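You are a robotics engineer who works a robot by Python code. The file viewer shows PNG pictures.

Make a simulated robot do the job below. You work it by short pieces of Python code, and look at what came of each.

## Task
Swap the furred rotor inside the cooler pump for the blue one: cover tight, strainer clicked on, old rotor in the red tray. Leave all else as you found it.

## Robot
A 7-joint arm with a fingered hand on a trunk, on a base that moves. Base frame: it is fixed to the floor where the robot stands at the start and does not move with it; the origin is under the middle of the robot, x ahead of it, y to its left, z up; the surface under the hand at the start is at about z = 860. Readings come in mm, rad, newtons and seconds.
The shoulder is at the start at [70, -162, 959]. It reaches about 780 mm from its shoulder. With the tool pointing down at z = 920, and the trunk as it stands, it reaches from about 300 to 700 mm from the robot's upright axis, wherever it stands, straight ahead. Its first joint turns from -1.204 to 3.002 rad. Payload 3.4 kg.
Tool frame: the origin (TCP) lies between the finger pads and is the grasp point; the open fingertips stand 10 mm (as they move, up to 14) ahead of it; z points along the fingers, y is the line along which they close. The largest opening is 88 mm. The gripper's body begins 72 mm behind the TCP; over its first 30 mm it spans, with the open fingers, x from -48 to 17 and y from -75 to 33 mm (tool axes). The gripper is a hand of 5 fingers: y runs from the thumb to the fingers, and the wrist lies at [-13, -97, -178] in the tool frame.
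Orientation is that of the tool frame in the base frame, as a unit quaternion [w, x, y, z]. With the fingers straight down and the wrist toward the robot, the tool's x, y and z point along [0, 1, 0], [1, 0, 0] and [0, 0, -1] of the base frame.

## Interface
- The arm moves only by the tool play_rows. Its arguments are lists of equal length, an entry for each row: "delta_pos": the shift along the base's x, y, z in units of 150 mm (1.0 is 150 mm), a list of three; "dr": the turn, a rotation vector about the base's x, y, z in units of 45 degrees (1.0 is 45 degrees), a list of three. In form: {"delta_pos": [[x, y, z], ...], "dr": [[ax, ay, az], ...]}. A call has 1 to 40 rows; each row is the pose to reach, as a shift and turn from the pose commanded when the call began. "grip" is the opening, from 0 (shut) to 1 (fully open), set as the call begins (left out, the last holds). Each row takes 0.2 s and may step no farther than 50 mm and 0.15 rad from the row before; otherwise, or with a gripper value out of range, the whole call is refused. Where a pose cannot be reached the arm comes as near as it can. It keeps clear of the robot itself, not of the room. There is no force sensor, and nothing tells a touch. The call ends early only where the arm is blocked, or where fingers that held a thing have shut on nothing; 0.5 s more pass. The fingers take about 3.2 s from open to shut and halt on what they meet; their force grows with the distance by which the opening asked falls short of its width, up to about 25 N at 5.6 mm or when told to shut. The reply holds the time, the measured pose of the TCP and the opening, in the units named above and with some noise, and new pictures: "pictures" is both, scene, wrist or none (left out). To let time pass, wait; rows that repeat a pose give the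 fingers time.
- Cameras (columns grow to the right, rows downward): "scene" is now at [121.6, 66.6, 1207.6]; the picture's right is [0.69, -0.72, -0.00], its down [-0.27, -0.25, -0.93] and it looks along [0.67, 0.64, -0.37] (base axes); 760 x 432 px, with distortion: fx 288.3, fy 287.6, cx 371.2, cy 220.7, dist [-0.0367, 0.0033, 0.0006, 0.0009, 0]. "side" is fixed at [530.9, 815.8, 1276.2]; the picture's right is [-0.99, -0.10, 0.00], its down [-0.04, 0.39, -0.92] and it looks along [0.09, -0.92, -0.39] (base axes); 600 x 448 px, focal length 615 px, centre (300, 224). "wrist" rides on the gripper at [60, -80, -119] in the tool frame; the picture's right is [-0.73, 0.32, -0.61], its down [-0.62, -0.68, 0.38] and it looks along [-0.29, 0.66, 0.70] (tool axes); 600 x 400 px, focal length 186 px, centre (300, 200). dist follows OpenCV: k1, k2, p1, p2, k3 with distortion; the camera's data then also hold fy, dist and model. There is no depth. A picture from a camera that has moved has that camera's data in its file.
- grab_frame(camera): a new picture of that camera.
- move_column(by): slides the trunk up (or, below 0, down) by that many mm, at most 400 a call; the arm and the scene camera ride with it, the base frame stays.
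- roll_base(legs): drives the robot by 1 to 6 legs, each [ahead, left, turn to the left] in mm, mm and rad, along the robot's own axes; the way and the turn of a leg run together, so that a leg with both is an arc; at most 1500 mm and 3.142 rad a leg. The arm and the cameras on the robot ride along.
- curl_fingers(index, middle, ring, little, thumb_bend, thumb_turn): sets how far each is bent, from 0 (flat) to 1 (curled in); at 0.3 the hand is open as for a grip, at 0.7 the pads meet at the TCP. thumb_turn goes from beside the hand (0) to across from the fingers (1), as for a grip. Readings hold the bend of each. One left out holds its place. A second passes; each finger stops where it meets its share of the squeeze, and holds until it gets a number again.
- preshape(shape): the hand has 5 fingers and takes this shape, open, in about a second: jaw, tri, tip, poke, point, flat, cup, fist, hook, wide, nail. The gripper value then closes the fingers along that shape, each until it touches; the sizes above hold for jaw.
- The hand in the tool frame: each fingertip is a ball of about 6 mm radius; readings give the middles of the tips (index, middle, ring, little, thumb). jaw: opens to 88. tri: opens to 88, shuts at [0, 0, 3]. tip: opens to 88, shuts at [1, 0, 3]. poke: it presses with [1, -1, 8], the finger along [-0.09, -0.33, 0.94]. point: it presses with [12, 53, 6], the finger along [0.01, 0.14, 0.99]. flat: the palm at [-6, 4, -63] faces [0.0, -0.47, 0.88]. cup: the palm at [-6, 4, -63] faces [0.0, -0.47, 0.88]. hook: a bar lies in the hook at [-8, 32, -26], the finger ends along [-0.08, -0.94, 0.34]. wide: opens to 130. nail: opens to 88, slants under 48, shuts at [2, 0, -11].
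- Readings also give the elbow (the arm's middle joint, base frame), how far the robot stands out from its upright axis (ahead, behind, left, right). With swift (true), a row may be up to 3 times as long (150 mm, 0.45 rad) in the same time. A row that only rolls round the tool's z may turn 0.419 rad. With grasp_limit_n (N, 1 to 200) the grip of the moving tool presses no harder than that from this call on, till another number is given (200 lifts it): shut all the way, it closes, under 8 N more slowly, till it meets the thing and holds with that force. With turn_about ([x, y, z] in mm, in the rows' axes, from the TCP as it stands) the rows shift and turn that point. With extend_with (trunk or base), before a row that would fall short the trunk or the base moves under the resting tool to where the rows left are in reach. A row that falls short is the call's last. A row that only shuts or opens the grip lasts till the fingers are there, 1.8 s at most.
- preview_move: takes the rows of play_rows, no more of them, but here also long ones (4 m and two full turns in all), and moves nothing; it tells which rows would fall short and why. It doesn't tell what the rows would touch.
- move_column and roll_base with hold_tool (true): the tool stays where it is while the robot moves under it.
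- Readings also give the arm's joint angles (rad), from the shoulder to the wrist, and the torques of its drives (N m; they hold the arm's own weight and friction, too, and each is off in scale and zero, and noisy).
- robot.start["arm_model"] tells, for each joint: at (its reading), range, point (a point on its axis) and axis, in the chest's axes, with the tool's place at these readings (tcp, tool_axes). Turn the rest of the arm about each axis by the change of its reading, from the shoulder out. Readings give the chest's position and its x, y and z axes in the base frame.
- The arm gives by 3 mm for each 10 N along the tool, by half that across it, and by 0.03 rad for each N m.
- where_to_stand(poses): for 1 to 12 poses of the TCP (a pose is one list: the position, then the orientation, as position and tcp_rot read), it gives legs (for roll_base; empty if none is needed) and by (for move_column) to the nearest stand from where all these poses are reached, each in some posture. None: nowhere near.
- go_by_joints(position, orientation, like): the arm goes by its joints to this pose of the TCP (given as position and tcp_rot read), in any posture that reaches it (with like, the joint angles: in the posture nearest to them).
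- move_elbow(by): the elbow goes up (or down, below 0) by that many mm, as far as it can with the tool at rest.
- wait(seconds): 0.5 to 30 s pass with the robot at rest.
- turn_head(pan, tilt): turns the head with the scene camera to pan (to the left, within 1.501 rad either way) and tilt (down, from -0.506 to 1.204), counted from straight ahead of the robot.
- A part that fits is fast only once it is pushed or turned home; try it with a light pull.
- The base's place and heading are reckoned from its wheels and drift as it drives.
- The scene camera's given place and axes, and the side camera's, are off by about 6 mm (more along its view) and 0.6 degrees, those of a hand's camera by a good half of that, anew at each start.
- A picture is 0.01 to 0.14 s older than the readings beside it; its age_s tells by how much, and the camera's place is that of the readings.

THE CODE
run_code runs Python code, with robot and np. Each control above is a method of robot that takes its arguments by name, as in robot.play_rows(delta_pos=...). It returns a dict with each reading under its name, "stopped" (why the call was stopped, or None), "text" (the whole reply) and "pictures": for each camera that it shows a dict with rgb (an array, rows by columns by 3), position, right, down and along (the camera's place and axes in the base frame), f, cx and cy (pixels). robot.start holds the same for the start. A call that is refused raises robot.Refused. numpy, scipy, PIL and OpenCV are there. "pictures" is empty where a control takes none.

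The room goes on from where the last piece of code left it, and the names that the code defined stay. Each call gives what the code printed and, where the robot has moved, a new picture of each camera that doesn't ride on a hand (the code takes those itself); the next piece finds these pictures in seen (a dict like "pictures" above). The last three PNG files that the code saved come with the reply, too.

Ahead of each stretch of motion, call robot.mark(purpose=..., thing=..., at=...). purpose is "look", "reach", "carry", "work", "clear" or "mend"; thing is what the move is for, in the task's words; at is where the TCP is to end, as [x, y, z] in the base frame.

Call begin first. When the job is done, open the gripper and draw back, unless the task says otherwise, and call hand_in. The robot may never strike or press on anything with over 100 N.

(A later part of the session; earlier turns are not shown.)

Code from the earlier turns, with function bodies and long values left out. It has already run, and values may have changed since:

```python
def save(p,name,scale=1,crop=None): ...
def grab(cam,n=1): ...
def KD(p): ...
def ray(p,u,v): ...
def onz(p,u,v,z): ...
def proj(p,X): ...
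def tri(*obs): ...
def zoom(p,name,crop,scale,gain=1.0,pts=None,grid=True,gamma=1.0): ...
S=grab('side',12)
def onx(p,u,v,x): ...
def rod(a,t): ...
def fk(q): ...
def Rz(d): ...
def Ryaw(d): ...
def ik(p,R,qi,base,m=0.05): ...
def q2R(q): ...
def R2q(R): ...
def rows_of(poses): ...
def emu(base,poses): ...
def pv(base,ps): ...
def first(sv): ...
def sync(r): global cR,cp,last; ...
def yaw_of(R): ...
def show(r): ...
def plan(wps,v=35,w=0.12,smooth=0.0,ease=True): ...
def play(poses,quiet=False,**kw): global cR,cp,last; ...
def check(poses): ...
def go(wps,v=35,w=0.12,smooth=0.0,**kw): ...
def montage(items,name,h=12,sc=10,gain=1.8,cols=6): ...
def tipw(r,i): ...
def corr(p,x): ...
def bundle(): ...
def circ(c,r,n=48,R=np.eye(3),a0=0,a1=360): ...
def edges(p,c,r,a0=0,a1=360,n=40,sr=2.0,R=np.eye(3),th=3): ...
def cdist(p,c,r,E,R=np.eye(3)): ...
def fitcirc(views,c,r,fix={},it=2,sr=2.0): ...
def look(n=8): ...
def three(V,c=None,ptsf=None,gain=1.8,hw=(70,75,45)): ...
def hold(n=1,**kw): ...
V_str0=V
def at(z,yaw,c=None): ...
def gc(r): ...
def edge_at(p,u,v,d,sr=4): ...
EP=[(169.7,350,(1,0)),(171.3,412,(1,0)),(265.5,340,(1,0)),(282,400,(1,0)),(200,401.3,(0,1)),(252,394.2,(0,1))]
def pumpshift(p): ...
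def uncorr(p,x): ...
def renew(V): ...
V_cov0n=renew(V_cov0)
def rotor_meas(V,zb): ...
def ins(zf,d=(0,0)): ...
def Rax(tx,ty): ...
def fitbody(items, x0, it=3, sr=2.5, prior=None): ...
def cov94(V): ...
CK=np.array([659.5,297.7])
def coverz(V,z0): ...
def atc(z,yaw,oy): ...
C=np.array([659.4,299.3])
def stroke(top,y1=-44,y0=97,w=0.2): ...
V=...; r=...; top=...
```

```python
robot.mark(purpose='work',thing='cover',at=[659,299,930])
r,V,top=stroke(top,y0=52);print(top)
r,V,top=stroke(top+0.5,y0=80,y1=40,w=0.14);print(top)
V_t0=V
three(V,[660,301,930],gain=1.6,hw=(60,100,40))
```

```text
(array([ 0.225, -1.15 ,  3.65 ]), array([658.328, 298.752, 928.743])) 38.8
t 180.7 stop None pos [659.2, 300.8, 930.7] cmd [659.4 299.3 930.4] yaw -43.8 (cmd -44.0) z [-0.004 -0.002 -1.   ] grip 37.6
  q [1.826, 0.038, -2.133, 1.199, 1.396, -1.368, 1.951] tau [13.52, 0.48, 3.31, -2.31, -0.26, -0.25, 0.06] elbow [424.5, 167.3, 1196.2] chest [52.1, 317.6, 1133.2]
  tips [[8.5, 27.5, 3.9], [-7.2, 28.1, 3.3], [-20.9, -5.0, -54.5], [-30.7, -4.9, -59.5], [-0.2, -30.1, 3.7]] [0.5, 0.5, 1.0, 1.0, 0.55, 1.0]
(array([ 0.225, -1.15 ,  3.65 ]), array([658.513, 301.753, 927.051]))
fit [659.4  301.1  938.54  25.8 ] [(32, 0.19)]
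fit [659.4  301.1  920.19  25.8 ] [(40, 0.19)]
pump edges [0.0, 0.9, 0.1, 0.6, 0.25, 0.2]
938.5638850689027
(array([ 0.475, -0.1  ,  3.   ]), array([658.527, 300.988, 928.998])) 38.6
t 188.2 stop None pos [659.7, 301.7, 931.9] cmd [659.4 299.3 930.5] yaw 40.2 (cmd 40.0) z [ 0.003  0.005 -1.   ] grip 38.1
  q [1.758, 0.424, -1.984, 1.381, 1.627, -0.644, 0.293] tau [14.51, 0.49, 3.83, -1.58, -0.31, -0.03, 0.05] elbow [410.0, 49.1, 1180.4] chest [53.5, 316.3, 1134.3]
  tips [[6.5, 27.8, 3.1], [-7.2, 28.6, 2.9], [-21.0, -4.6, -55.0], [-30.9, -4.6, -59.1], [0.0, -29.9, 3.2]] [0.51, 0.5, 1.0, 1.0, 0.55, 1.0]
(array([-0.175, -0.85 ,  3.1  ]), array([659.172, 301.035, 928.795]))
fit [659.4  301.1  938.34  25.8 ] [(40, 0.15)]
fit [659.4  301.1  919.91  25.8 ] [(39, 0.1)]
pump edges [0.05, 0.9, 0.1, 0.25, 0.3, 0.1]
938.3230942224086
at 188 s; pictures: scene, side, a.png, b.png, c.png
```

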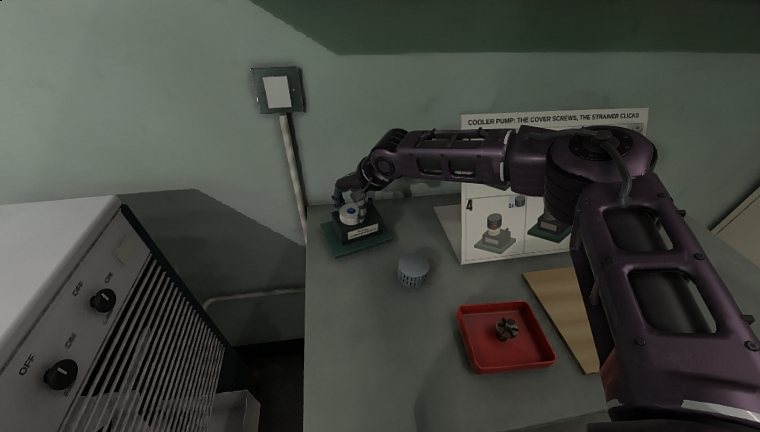

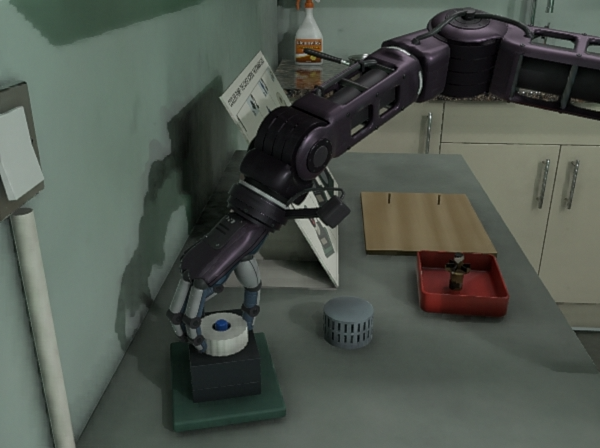

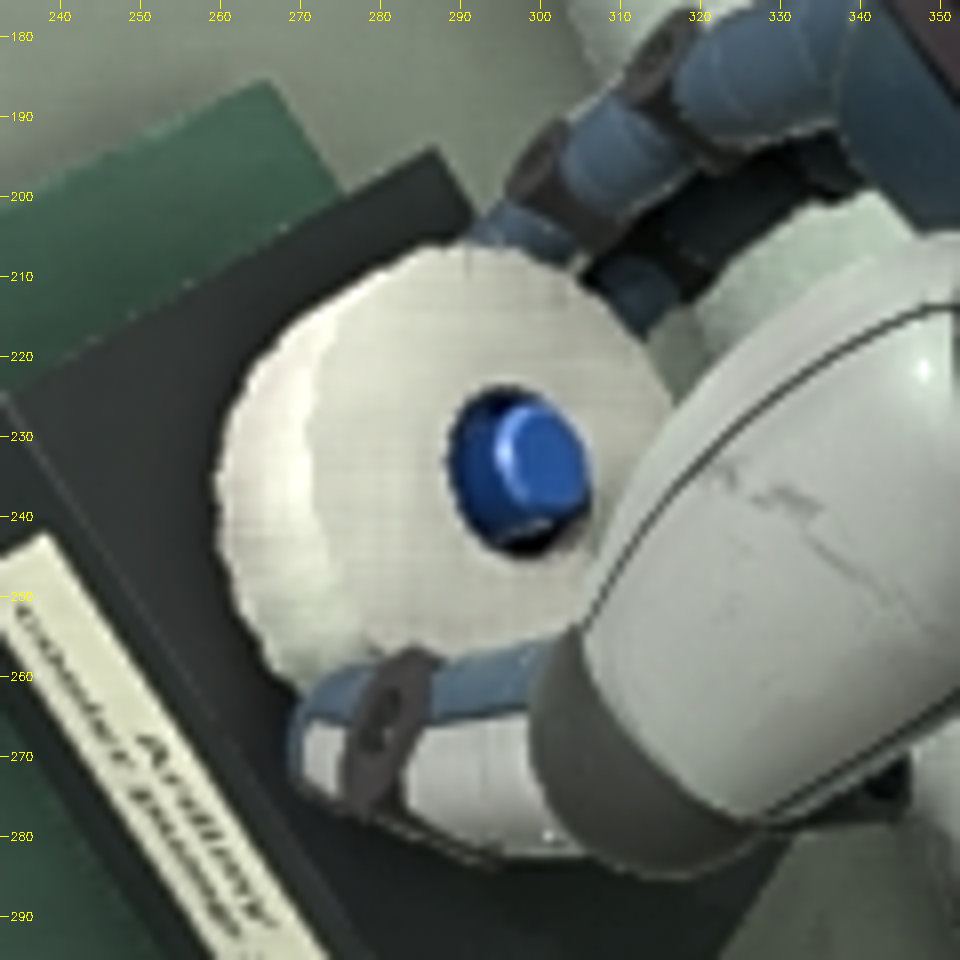

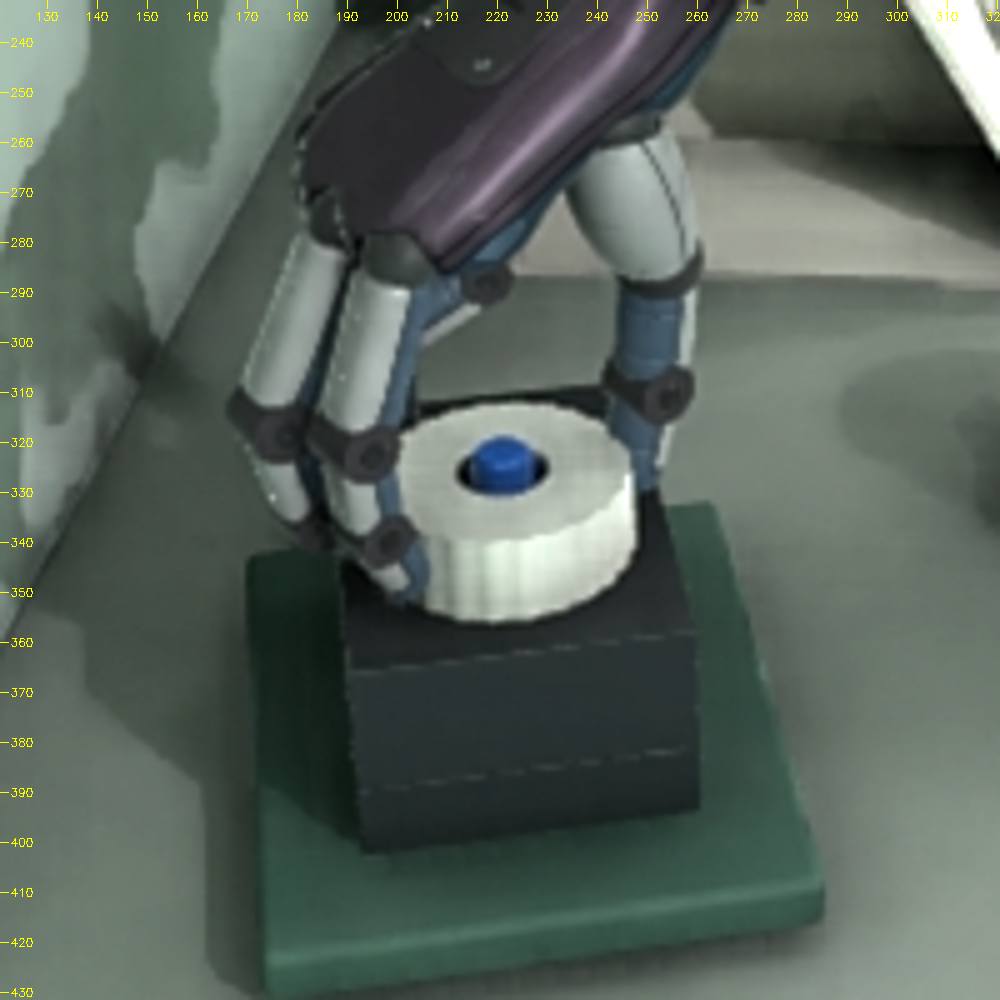

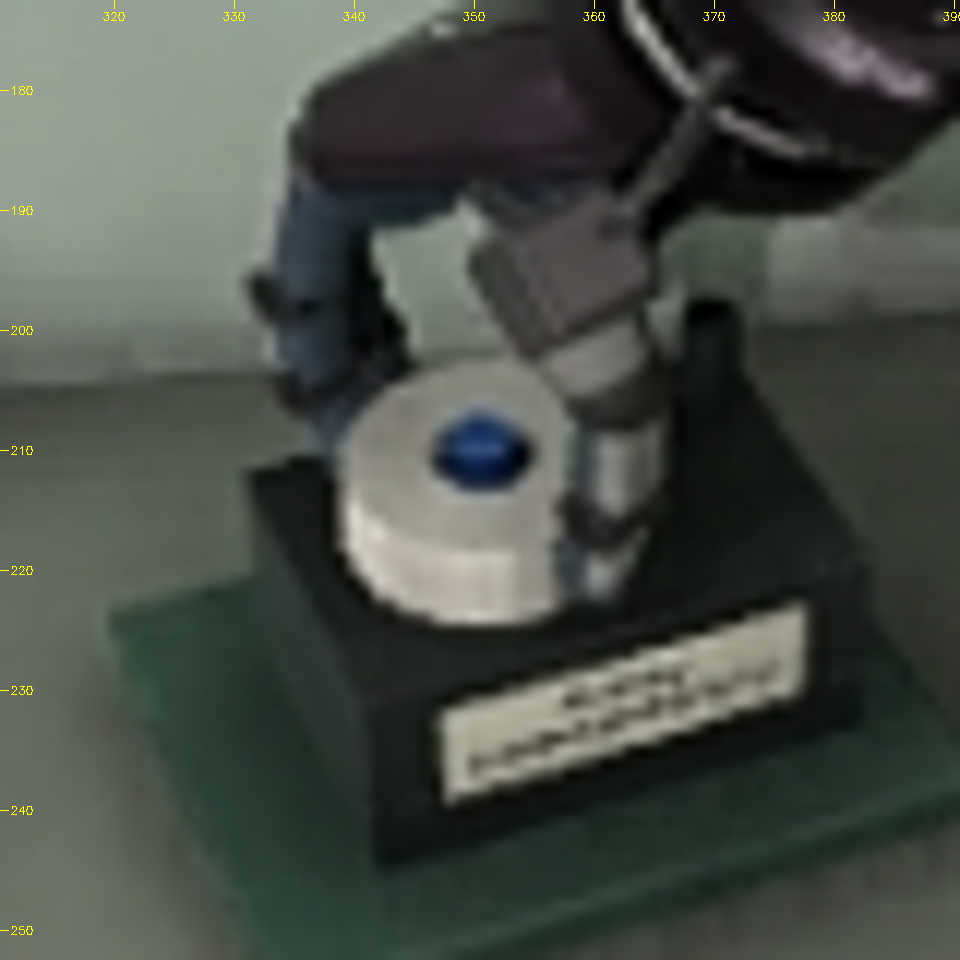

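```python
for yw,z in ((18,929.3),(8,928.8),(-2,928.7),(-12,928.7)):
    r=go([at(z,yw)],w=0.08)
    V=look(8);coverz(V,938.2);pumpshift(V[1])
    moved=abs(edge_at(V[1],*EP[1])-edge_at(S,*EP[1])-0.9)>0.5 or abs(edge_at(V[1],*EP[0])-edge_at(S,*EP[0]))>0.5
    if r['stopped'] or moved or abs(r['joint torques'][6]-0.06)>0.2: break
V_t1=V
three(V,[660,301,930],gain=1.6,hw=(60,100,40))
```

```text
t 190.1 stop None pos [659.8, 302.5, 932.0] cmd [659.4 299.3 929.3] yaw 18.6 (cmd 18.0) z [ 0.004  0.002 -1.   ] grip 37.4
  q [1.85, 0.353, -2.114, 1.477, 1.302, -0.723, 1.023] tau [12.69, 1.0, 2.77, -2.45, -0.26, -0.51, 0.17] elbow [412.4, 71.4, 1199.5] chest [52.1, 316.5, 1135.0]
  tips [[8.3, 25.7, 3.1], [-7.2, 28.6, 2.9], [-21.9, -4.5, -55.6], [-30.9, -4.6, -59.1], [-1.6, -28.2, 2.2]] [0.51, 0.5, 1.0, 1.0, 0.6, 1.0]
fit [659.4 301.1 938.2  25.8] [(40, 0.2)]
fit [659.4  301.1  919.74  25.8 ] [(40, 0.11)]
pump edges [0.05, 0.9, 0.2, -0.05, 0.25, 0.1]
t 191.7 stop None pos [660.1, 302.1, 931.9] cmd [659.4 299.3 928.8] yaw 9.0 (cmd 8.0) z [ 0.007  0.002 -1.   ] grip 36.8
  q [1.873, 0.309, -2.143, 1.485, 1.241, -0.808, 1.26] tau [12.3, 0.69, 3.01, -2.28, 0.0, -0.52, 0.23] elbow [413.9, 84.0, 1211.3] chest [51.9, 316.5, 1134.8]
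  tips [[8.8, 26.5, 3.6], [-7.2, 28.6, 2.9], [-21.9, -4.5, -55.6], [-30.9, -4.6, -59.1], [-1.5, -29.5, 2.3]] [0.51, 0.5, 1.0, 1.0, 0.6, 1.0]
fit [659.4  301.1  938.14  25.8 ] [(40, 0.19)]
fit [659.4  301.1  919.69  25.8 ] [(40, 0.11)]
pump edges [0.05, 0.9, 0.0, 0.1, 0.35, 0.2]
t 193.1 stop None pos [660.2, 304.7, 930.9] cmd [659.4 299.3 928.7] yaw -0.5 (cmd -2.0) z [ 0.006 -0.003 -1.   ] grip 36.3
  q [1.871, 0.265, -2.14, 1.475, 1.216, -0.92, 1.435] tau [12.77, 2.58, 1.75, -2.44, 0.22, -1.32, 0.49] elbow [416.7, 97.3, 1209.5] chest [52.4, 318.6, 1134.0]
  tips [[8.0, 26.0, 2.2], [-7.6, 28.4, 3.4], [-21.9, -4.5, -55.6], [-30.9, -4.6, -59.1], [-2.7, -28.1, 2.3]] [0.52, 0.5, 1.0, 1.0, 0.6, 1.0]
fit [659.4  301.1  938.53  25.8 ] [(40, 0.19)]
fit [659.4 301.1 920.3  25.8] [(40, 0.1)]
pump edges [1.95, 0.25, 1.7, -1.95, -1.0, 0.0]
at 193 s; pictures: scene, side, a.png, b.png, c.png
```

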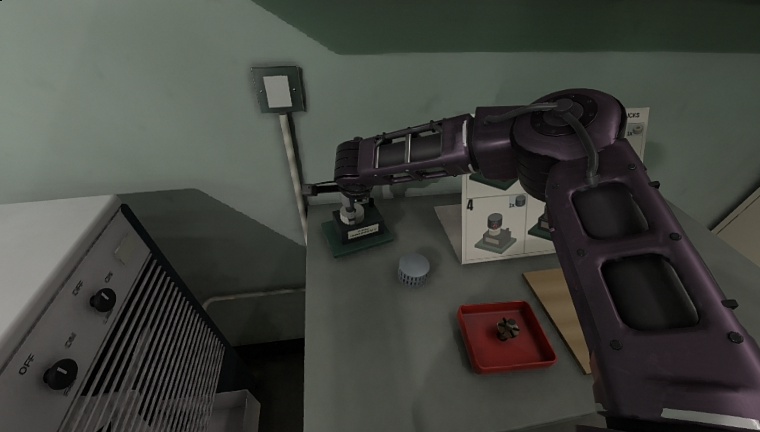

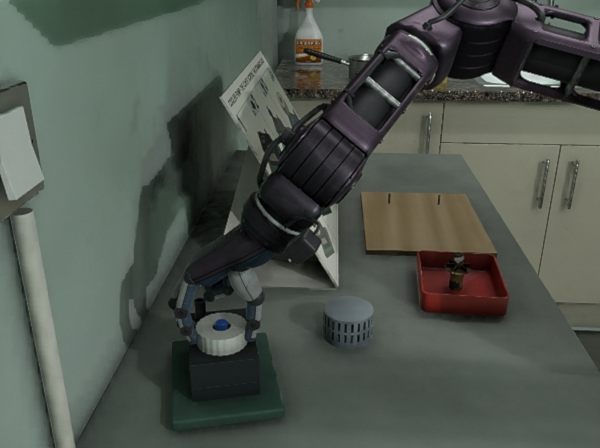

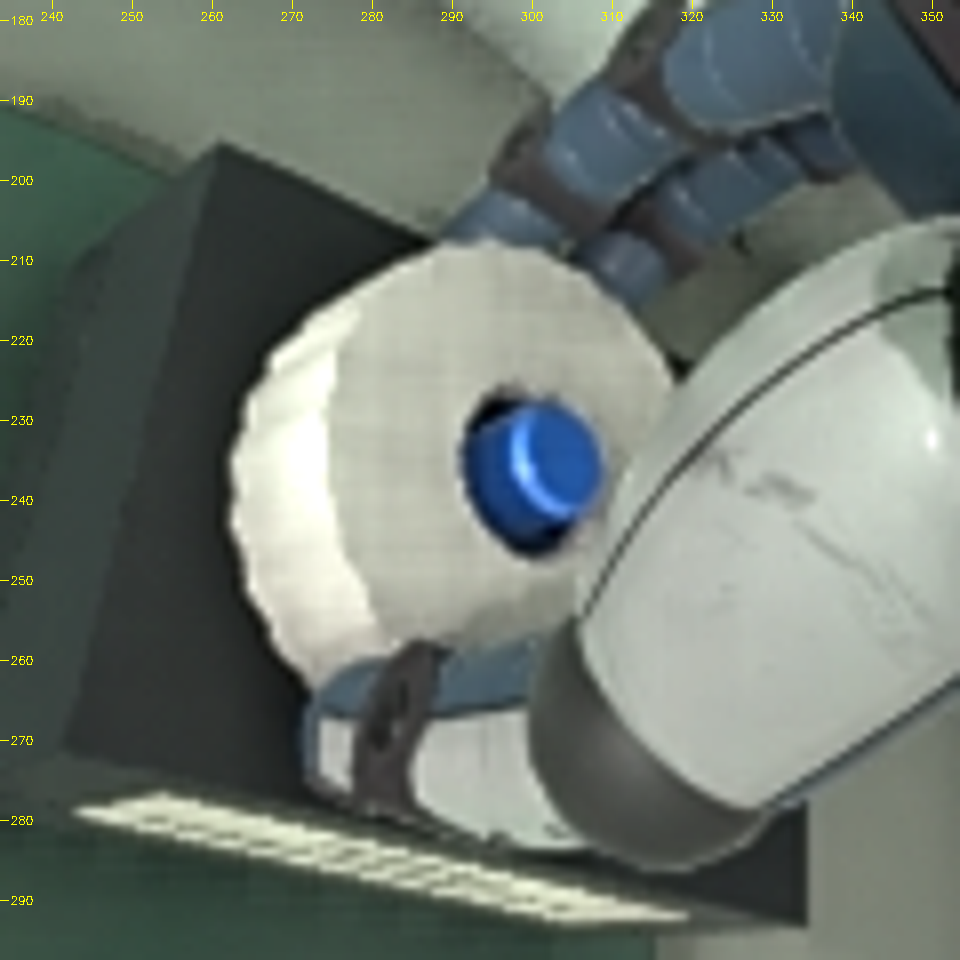

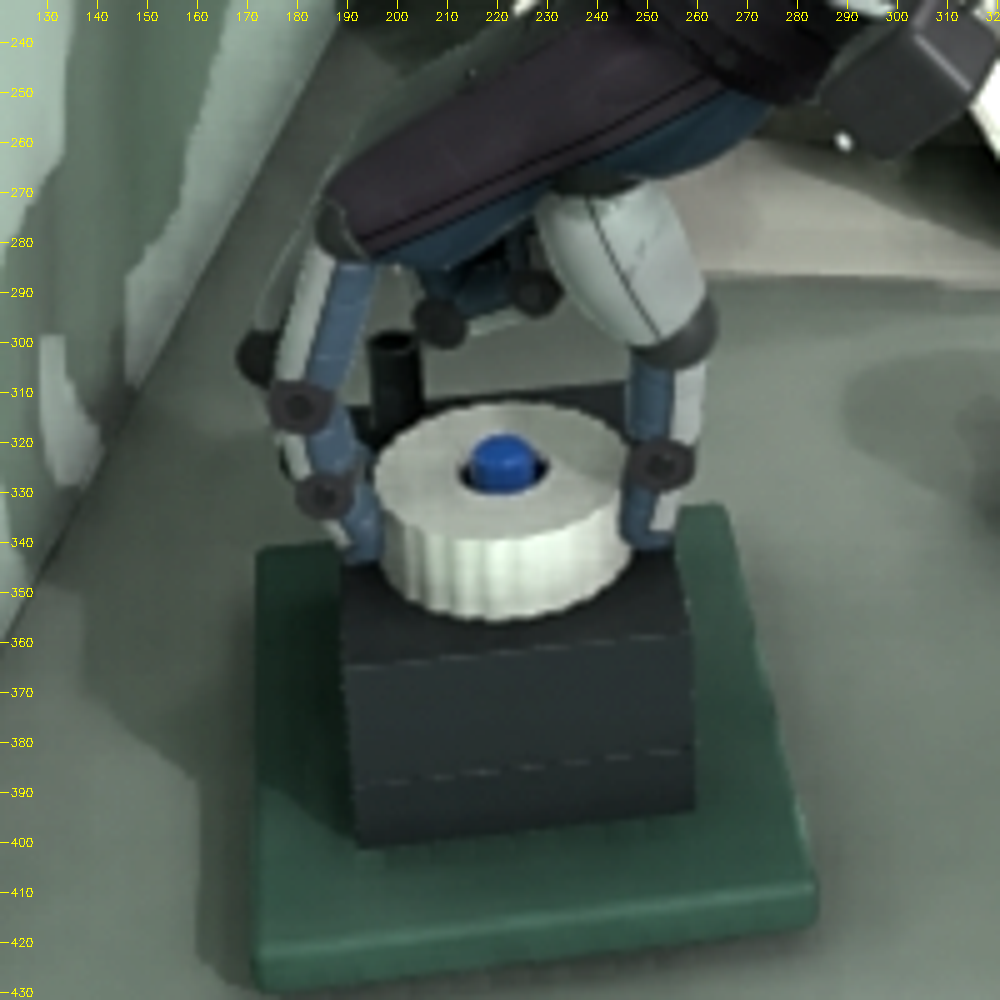

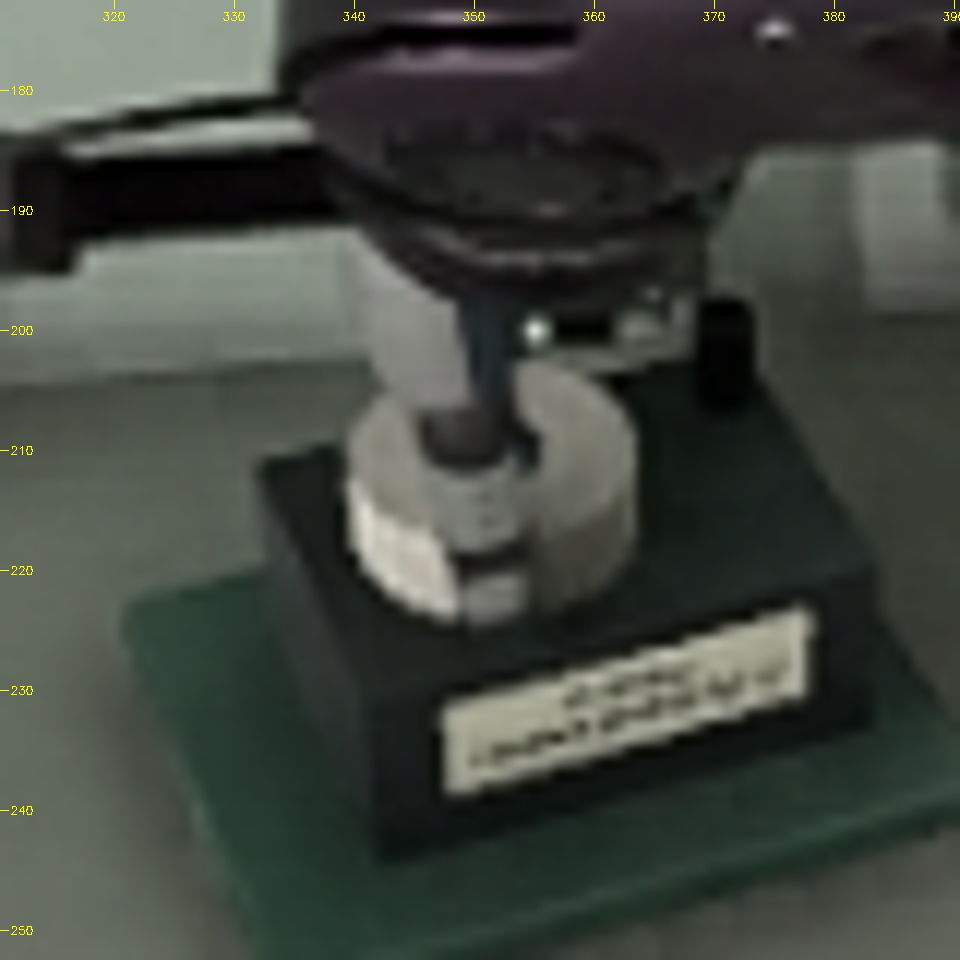

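```python
robot.mark(purpose='clear',thing='cover',at=[659,300,931])
r=play([(np.array([659.4,300,930.5]),Ryaw(-1))],grip=0.87)
robot.mark(purpose='reach',thing='strainer',at=[530,185,882])
r=go([([659.4,300,972],Ryaw(2)),([575,225,965],Ryaw(12)),([529.7,185.3,935],Ryaw(15)),([529.7,185.3,915],Ryaw(15))],v=24,smooth=.45)
V=look(16);V_s0=V
print('cover now / at first')
xc=fitbody([(V[1],18.4,25.8,180,360),(V[1],0,25.8,10,170),(V[2],18.4,25.8,-80,80),(V[2],0,25.8,100,260)],[659.3,299.8,919.7,0,0])
Vr=V_cov0n;xc0=fitbody([(Vr[1],18.4,25.8,180,360),(Vr[1],0,25.8,10,170),(Vr[2],18.4,25.8,-80,80),(Vr[2],0,25.8,100,260)],[660,301,919.7,0,0])
xs=fitcirc([(V[0],-40,190),(V[1],200,340)],[529.5,186.5,898.5],29.9,fix={3:29.9},sr=3)
zoom(V[1],'a.png',(180,290,265,375),11,1.5);zoom(Vr[1],'b.png',(180,290,265,375),11,1.5);zoom(V[0],'c.png',(200,170,360,330),6,1.6,proj(V[0],circ(xs[:3],xs[3])))
```

```text
t 193.8 stop None pos [659.6, 301.9, 931.9] cmd [659.4 300.  930.5] yaw -0.8 (cmd -1.0) z [ 0.003 -0.003 -1.   ] grip 52.5
  q [1.874, 0.271, -2.14, 1.484, 1.213, -0.923, 1.443] tau [14.7, -0.29, 4.07, -1.94, -0.29, 0.03, 0.04] elbow [412.7, 97.7, 1210.6] chest [52.5, 316.7, 1134.3]
  tips [[8.4, 31.5, 3.7], [-6.4, 33.6, 2.8], [-21.9, -4.5, -55.6], [-30.9, -4.6, -59.1], [-0.9, -32.9, 2.1]] [0.47, 0.45, 1.0, 1.0, 0.46, 1.0]
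t 196.8 stop None pos [528.5, 186.7, 915.3] cmd [529.7 185.3 915. ] yaw 15.0 (cmd 15.0) z [ 0.003 -0.002 -1.   ] grip 74.3
  q [1.941, 0.866, -2.196, 2.175, 0.885, -0.892, 1.342] tau [10.02, -1.38, 4.75, -0.72, -0.37, 0.17, 0.09] elbow [329.7, -65.5, 1196.8] chest [51.8, 317.5, 1132.9]
  tips [[6.6, 44.8, 3.6], [-6.6, 43.7, 3.2], [-20.6, -6.2, -46.3], [-30.7, -6.1, -52.1], [0.2, -45.3, 2.2]] [0.35, 0.35, 0.95, 0.96, 0.37, 0.98]
cover now / at first
body [659.94 299.91 919.75] tilt deg [-0.5  -0.12] [(45, 0.0), (40, -0.09), (40, 0.0), (40, 0.1)]
body [660.18 300.9  919.67] tilt deg [-0.53 -0.07] [(45, -0.01), (40, -0.01), (40, 0.0), (40, 0.1)]
fit [531.29 186.25 897.42  29.9 ] [(34, 0.14), (37, 0.54)]
at 197 s; pictures: scene, side, a.png, b.png, c.png
```

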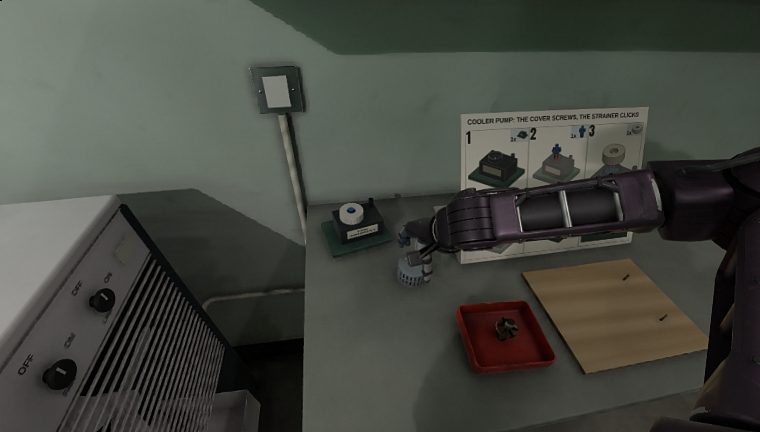

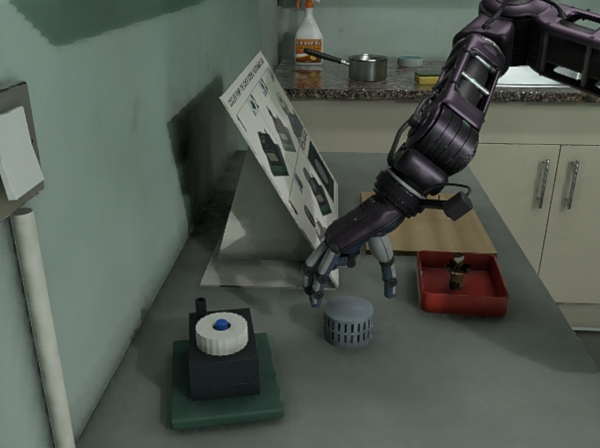

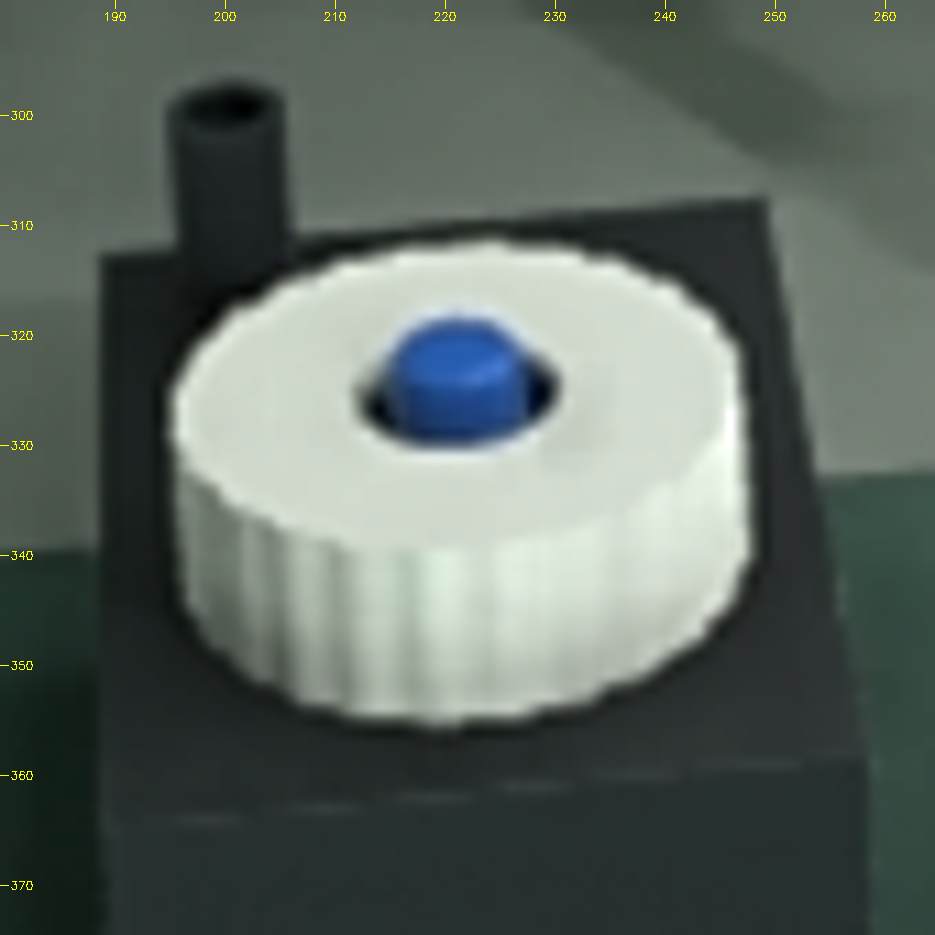

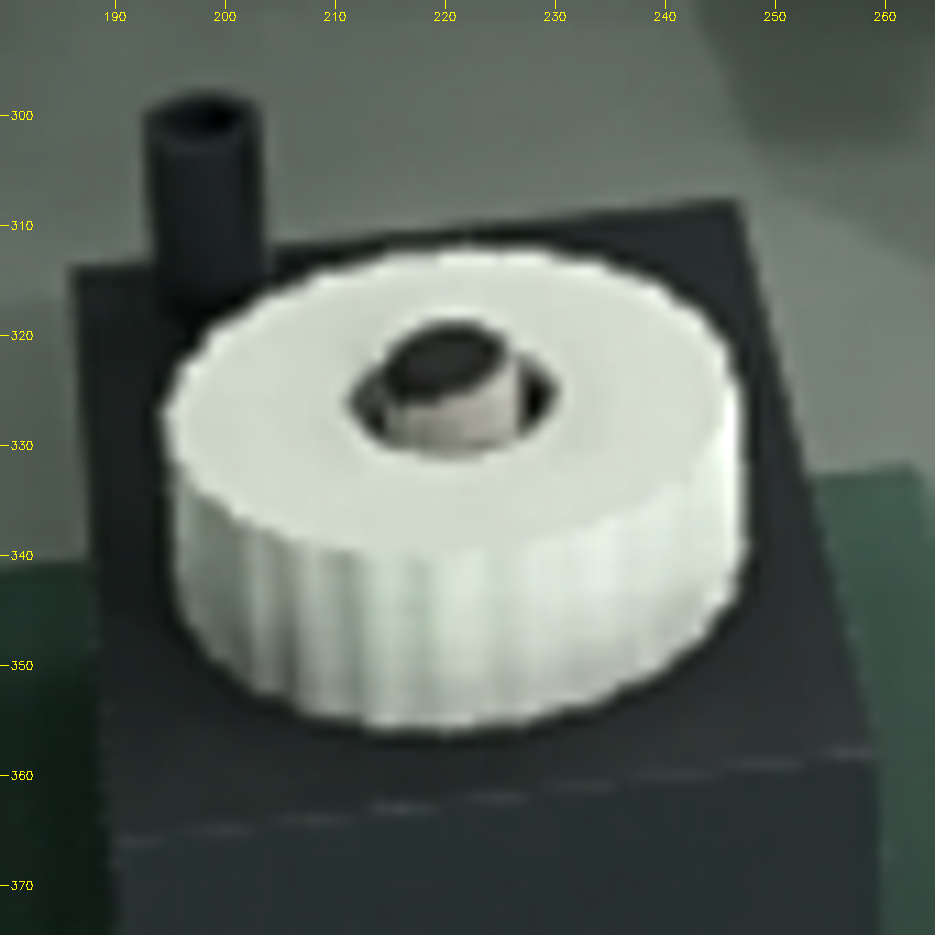

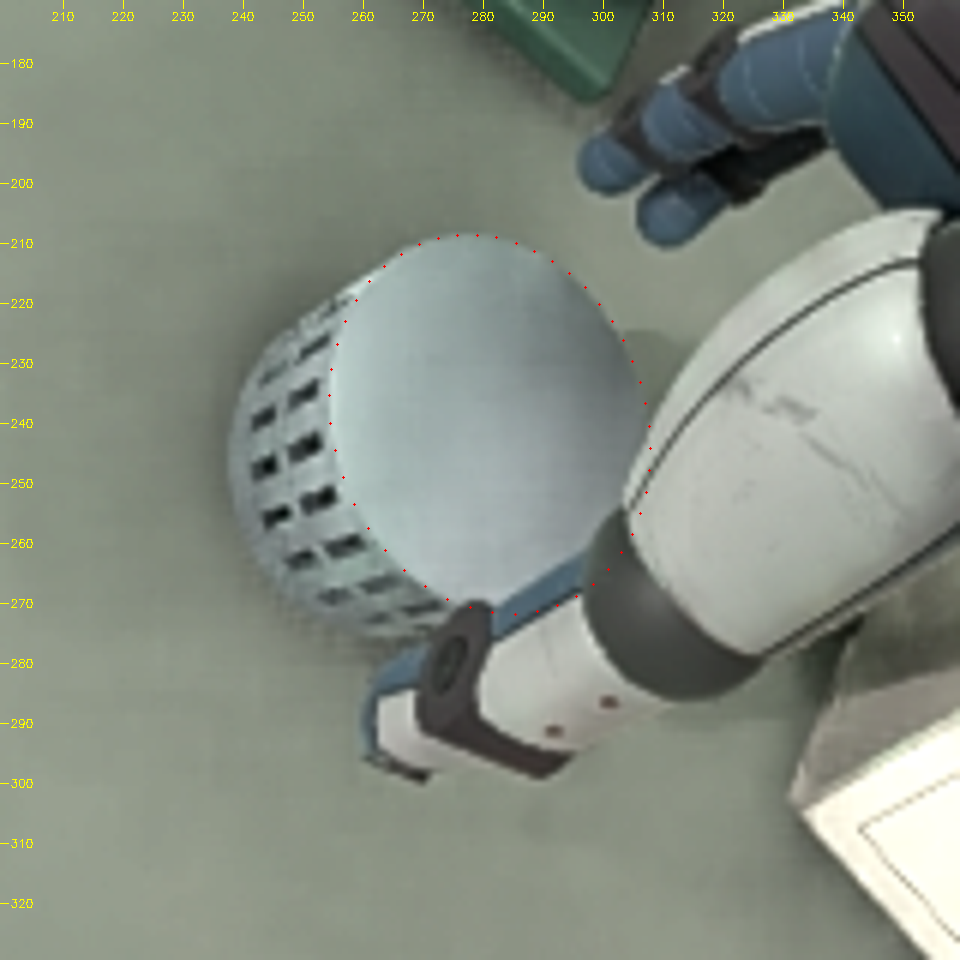

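```python
r=go([([530,185.2,881.3],Ryaw(15))],v=12,quiet=True)
r=hold(1,grip=0.0);print(gc(r))
CS=np.array([660.2,299.0])
robot.mark(purpose='carry',thing='strainer',at=[660,299,940])
r=go([([530,185.2,935],Ryaw(15)),([585,233,985],Ryaw(15)),at(987,15,CS),at(968,15,CS)],v=22,smooth=.5);print(gc(r))
V=look(16);V_s1=V
def stra(V): return [(V[0],37.3,29.9,-20,60),(V[0],0,29.9,80,165),(V[1],37.3,29.9,200,340),(V[1],0,29.9,50,165),(V[2],37.3,29.9,40,95),(V[2],0,29.9,100,170),(V[2],0,29.9,220,265)]
xr=fitbody(stra(renew(V_str0)),[660,301,919.4,0,0])
xk=fitbody(stra(V),[659.8,300,947,0,0])
R=Rax(*xk[3:]);pts=np.r_[circ(xk[:3],29.9,48,R),circ(xk[:3]+37.3*R[:,2],29.9,48,R),circ(xc[:3],25.8)]
three(V,[660,300,950],pts,gain=1.7,hw=(55,55,30))
fitcirc([(V[0],80,170)],xc[:3],25.8,fix={2:xc[2],3:25.8})
```

```text
t 199.9 stop None pos [529.6, 185.8, 881.8] cmd [530.  185.2 881.3] yaw 15.0 (cmd 15.0) z [ 0.002 -0.001 -1.   ] grip 45.6
  q [1.833, 0.855, -2.192, 2.143, 0.766, -0.878, 1.395] tau [10.83, -1.34, 4.49, -0.08, -0.27, 0.13, 0.0] elbow [338.3, -62.3, 1175.8] chest [51.8, 317.5, 1132.9]
  tips [[7.9, 31.9, 2.4], [-8.7, 34.0, 2.9], [-21.8, -6.1, -51.5], [-29.9, -6.4, -56.6], [-0.2, -30.9, 2.7]] [0.46, 0.45, 0.99, 1.0, 0.55, 1.0]
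(array([-0.3  ,  1.025,  2.675]), array([530.672, 185.771, 879.127]))
t 203.1 stop None pos [660.1, 300.5, 968.4] cmd [660.2 299.  968. ] yaw 15.0 (cmd 15.0) z [ 0.003 -0.002 -1.   ] grip 45.2
  q [1.888, 0.367, -2.033, 1.482, 1.339, -0.845, 1.023] tau [13.98, 0.36, 4.64, -1.63, -0.37, 0.35, 0.08] elbow [406.5, 68.1, 1216.3] chest [53.5, 315.8, 1134.5]
  tips [[7.9, 31.9, 2.4], [-7.0, 33.8, 3.0], [-20.8, -3.7, -54.5], [-30.8, -4.3, -60.8], [-0.2, -30.9, 2.7]] [0.46, 0.45, 1.0, 1.0, 0.55, 1.0]
(array([0.125, 0.975, 2.7  ]), array([661.018, 300.866, 965.702]))
body [659.06 300.5  919.23] tilt deg [1.4  0.27] [(20, 0.28), (21, -0.1), (27, -0.23), (28, 0.0), (11, -0.03), (17, 0.1), (10, 0.43)]
body [662.81 297.83 947.81] tilt deg [-0.74  0.01] [(19, 0.19), (16, -0.01), (29, 0.01), (28, 0.02), (12, -0.01), (13, -0.0), (10, 0.15)]
fit [659.75 299.41 919.75  25.8 ] [(40, 0.18)]
at 203 s; pictures: scene, side, a.png, b.png, c.png
```

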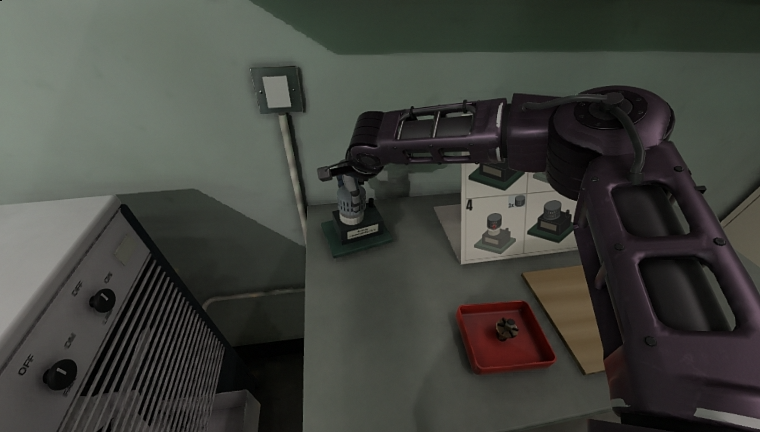

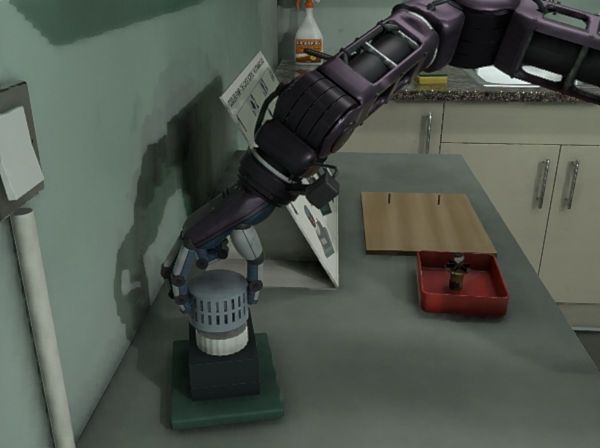

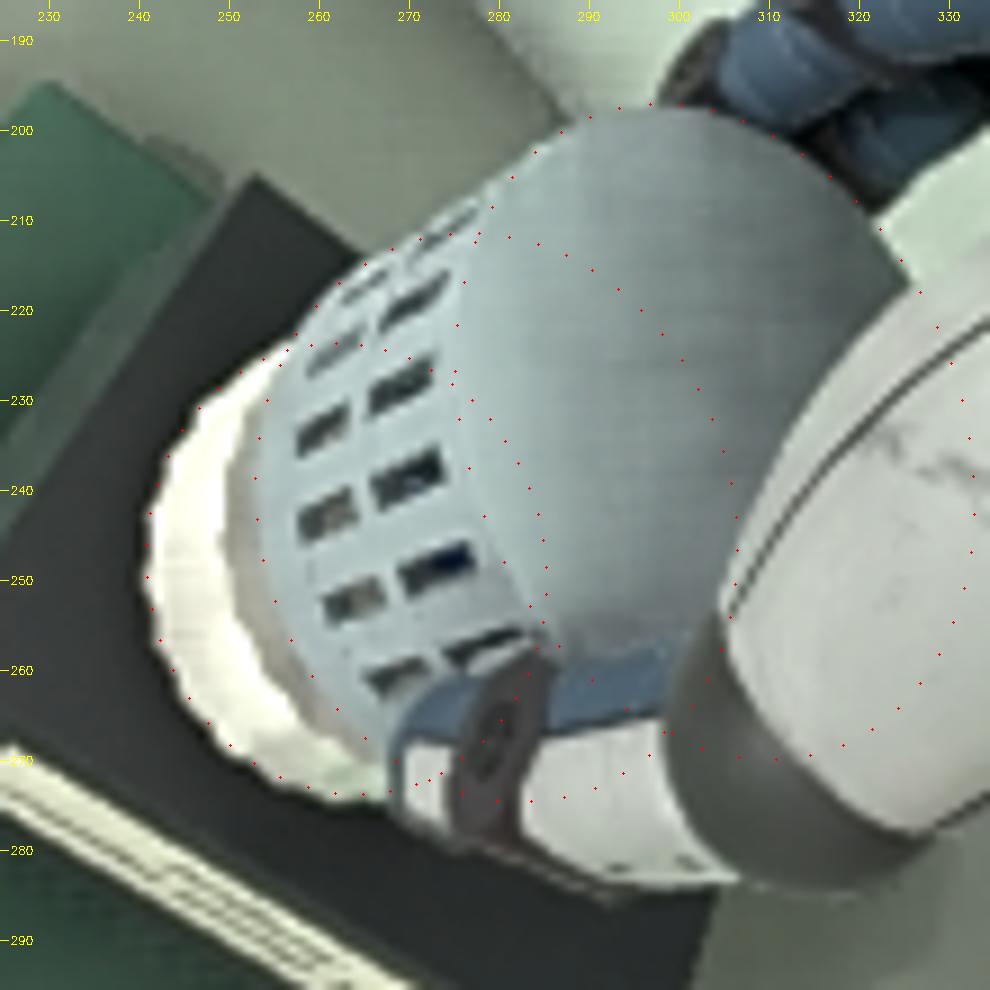

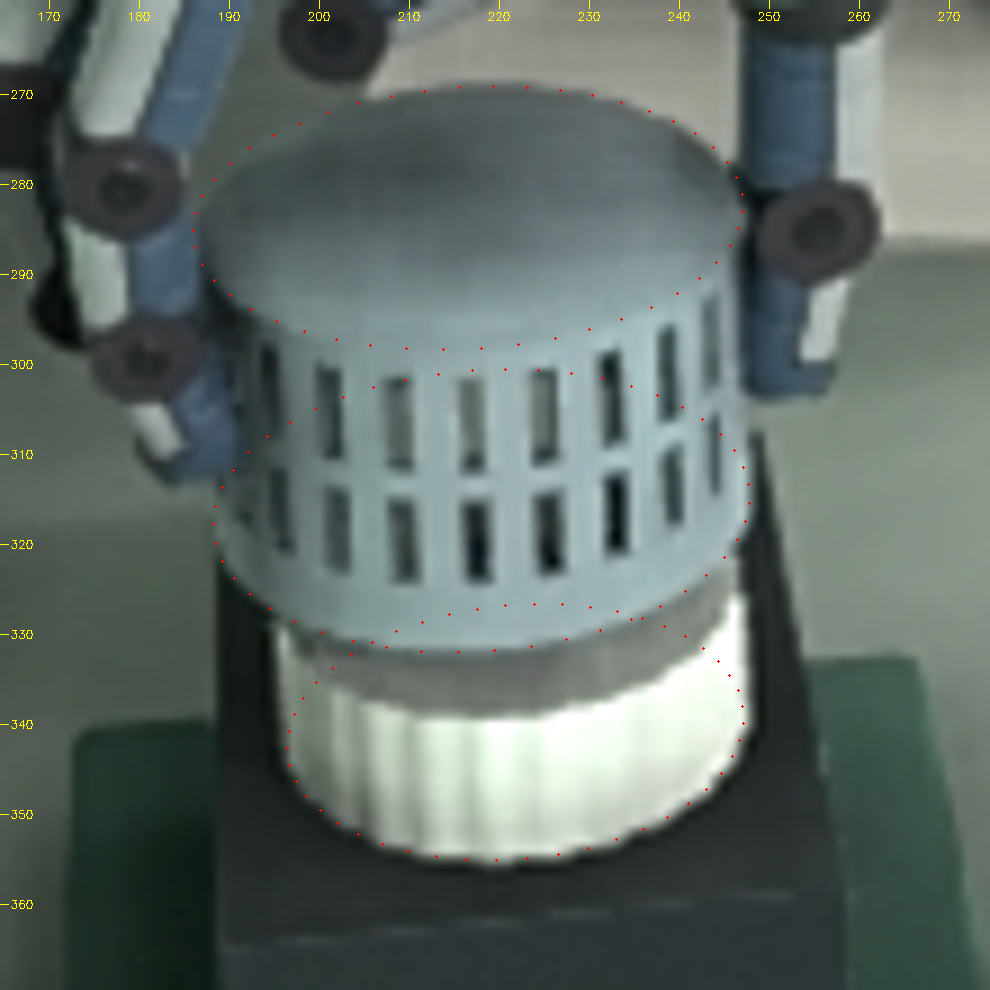

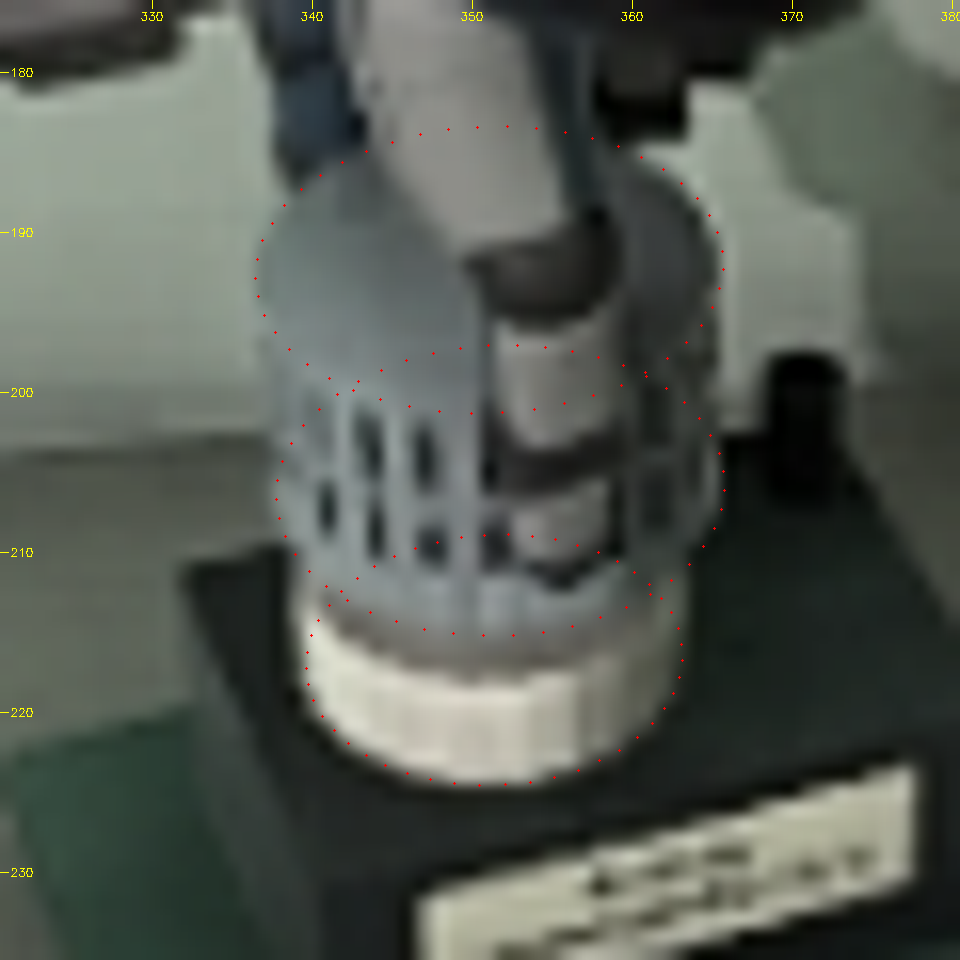

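```python
CS2=CS+np.array([-2.8,1.8])
r=play([(np.array(p),R) for p,R in (at(966.5,15,(CS+CS2)/2),at(963.5,15,CS2),at(961,15,CS2),at(960,15,CS2))]);print(gc(r))
V=look(16)
xk=fitbody(stra(V),[660,299.7,940,0,0])
R=Rax(*xk[3:]);pts=np.r_[circ([659.85,299.7,xk[2]],29.9,48),circ([659.85,299.7,xk[2]+37.3],29.9,48),circ(xc[:3],25.8)]
three(V,[660,300,945],pts,gain=1.7,hw=(55,55,30))
fitcirc([(V[0],90,170)],xc[:3],25.8,fix={2:xc[2],3:25.8})
```

```text
t 204.2 stop None pos [658.1, 301.2, 959.7] cmd [657.4 300.8 960. ] yaw 15.0 (cmd 15.0) z [ 0.002 -0.001 -1.   ] grip 44.3
  q [1.876, 0.365, -2.039, 1.494, 1.312, -0.84, 1.051] tau [13.88, -0.46, 4.95, -1.46, -0.36, 0.28, 0.07] elbow [412.3, 66.2, 1213.7] chest [53.5, 315.7, 1134.5]
  tips [[7.9, 31.9, 2.4], [-7.1, 34.5, 2.8], [-20.8, -3.7, -54.5], [-30.8, -4.3, -60.8], [-0.5, -31.1, 2.1]] [0.46, 0.45, 1.0, 1.0, 0.55, 0.99]
(array([-0.05,  1.05,  2.35]), array([659.131, 301.42 , 957.351]))
body [661.17 300.8  940.78] tilt deg [-1.98 -0.48] [(19, -0.18), (19, -0.1), (32, -0.02), (26, -0.05), (13, 0.81), (15, 0.1), (10, -0.41)]
fit [661.1  300.9  919.75  25.8 ] [(40, 0.1)]
at 204 s; pictures: scene, side, a.png, b.png, c.png
```

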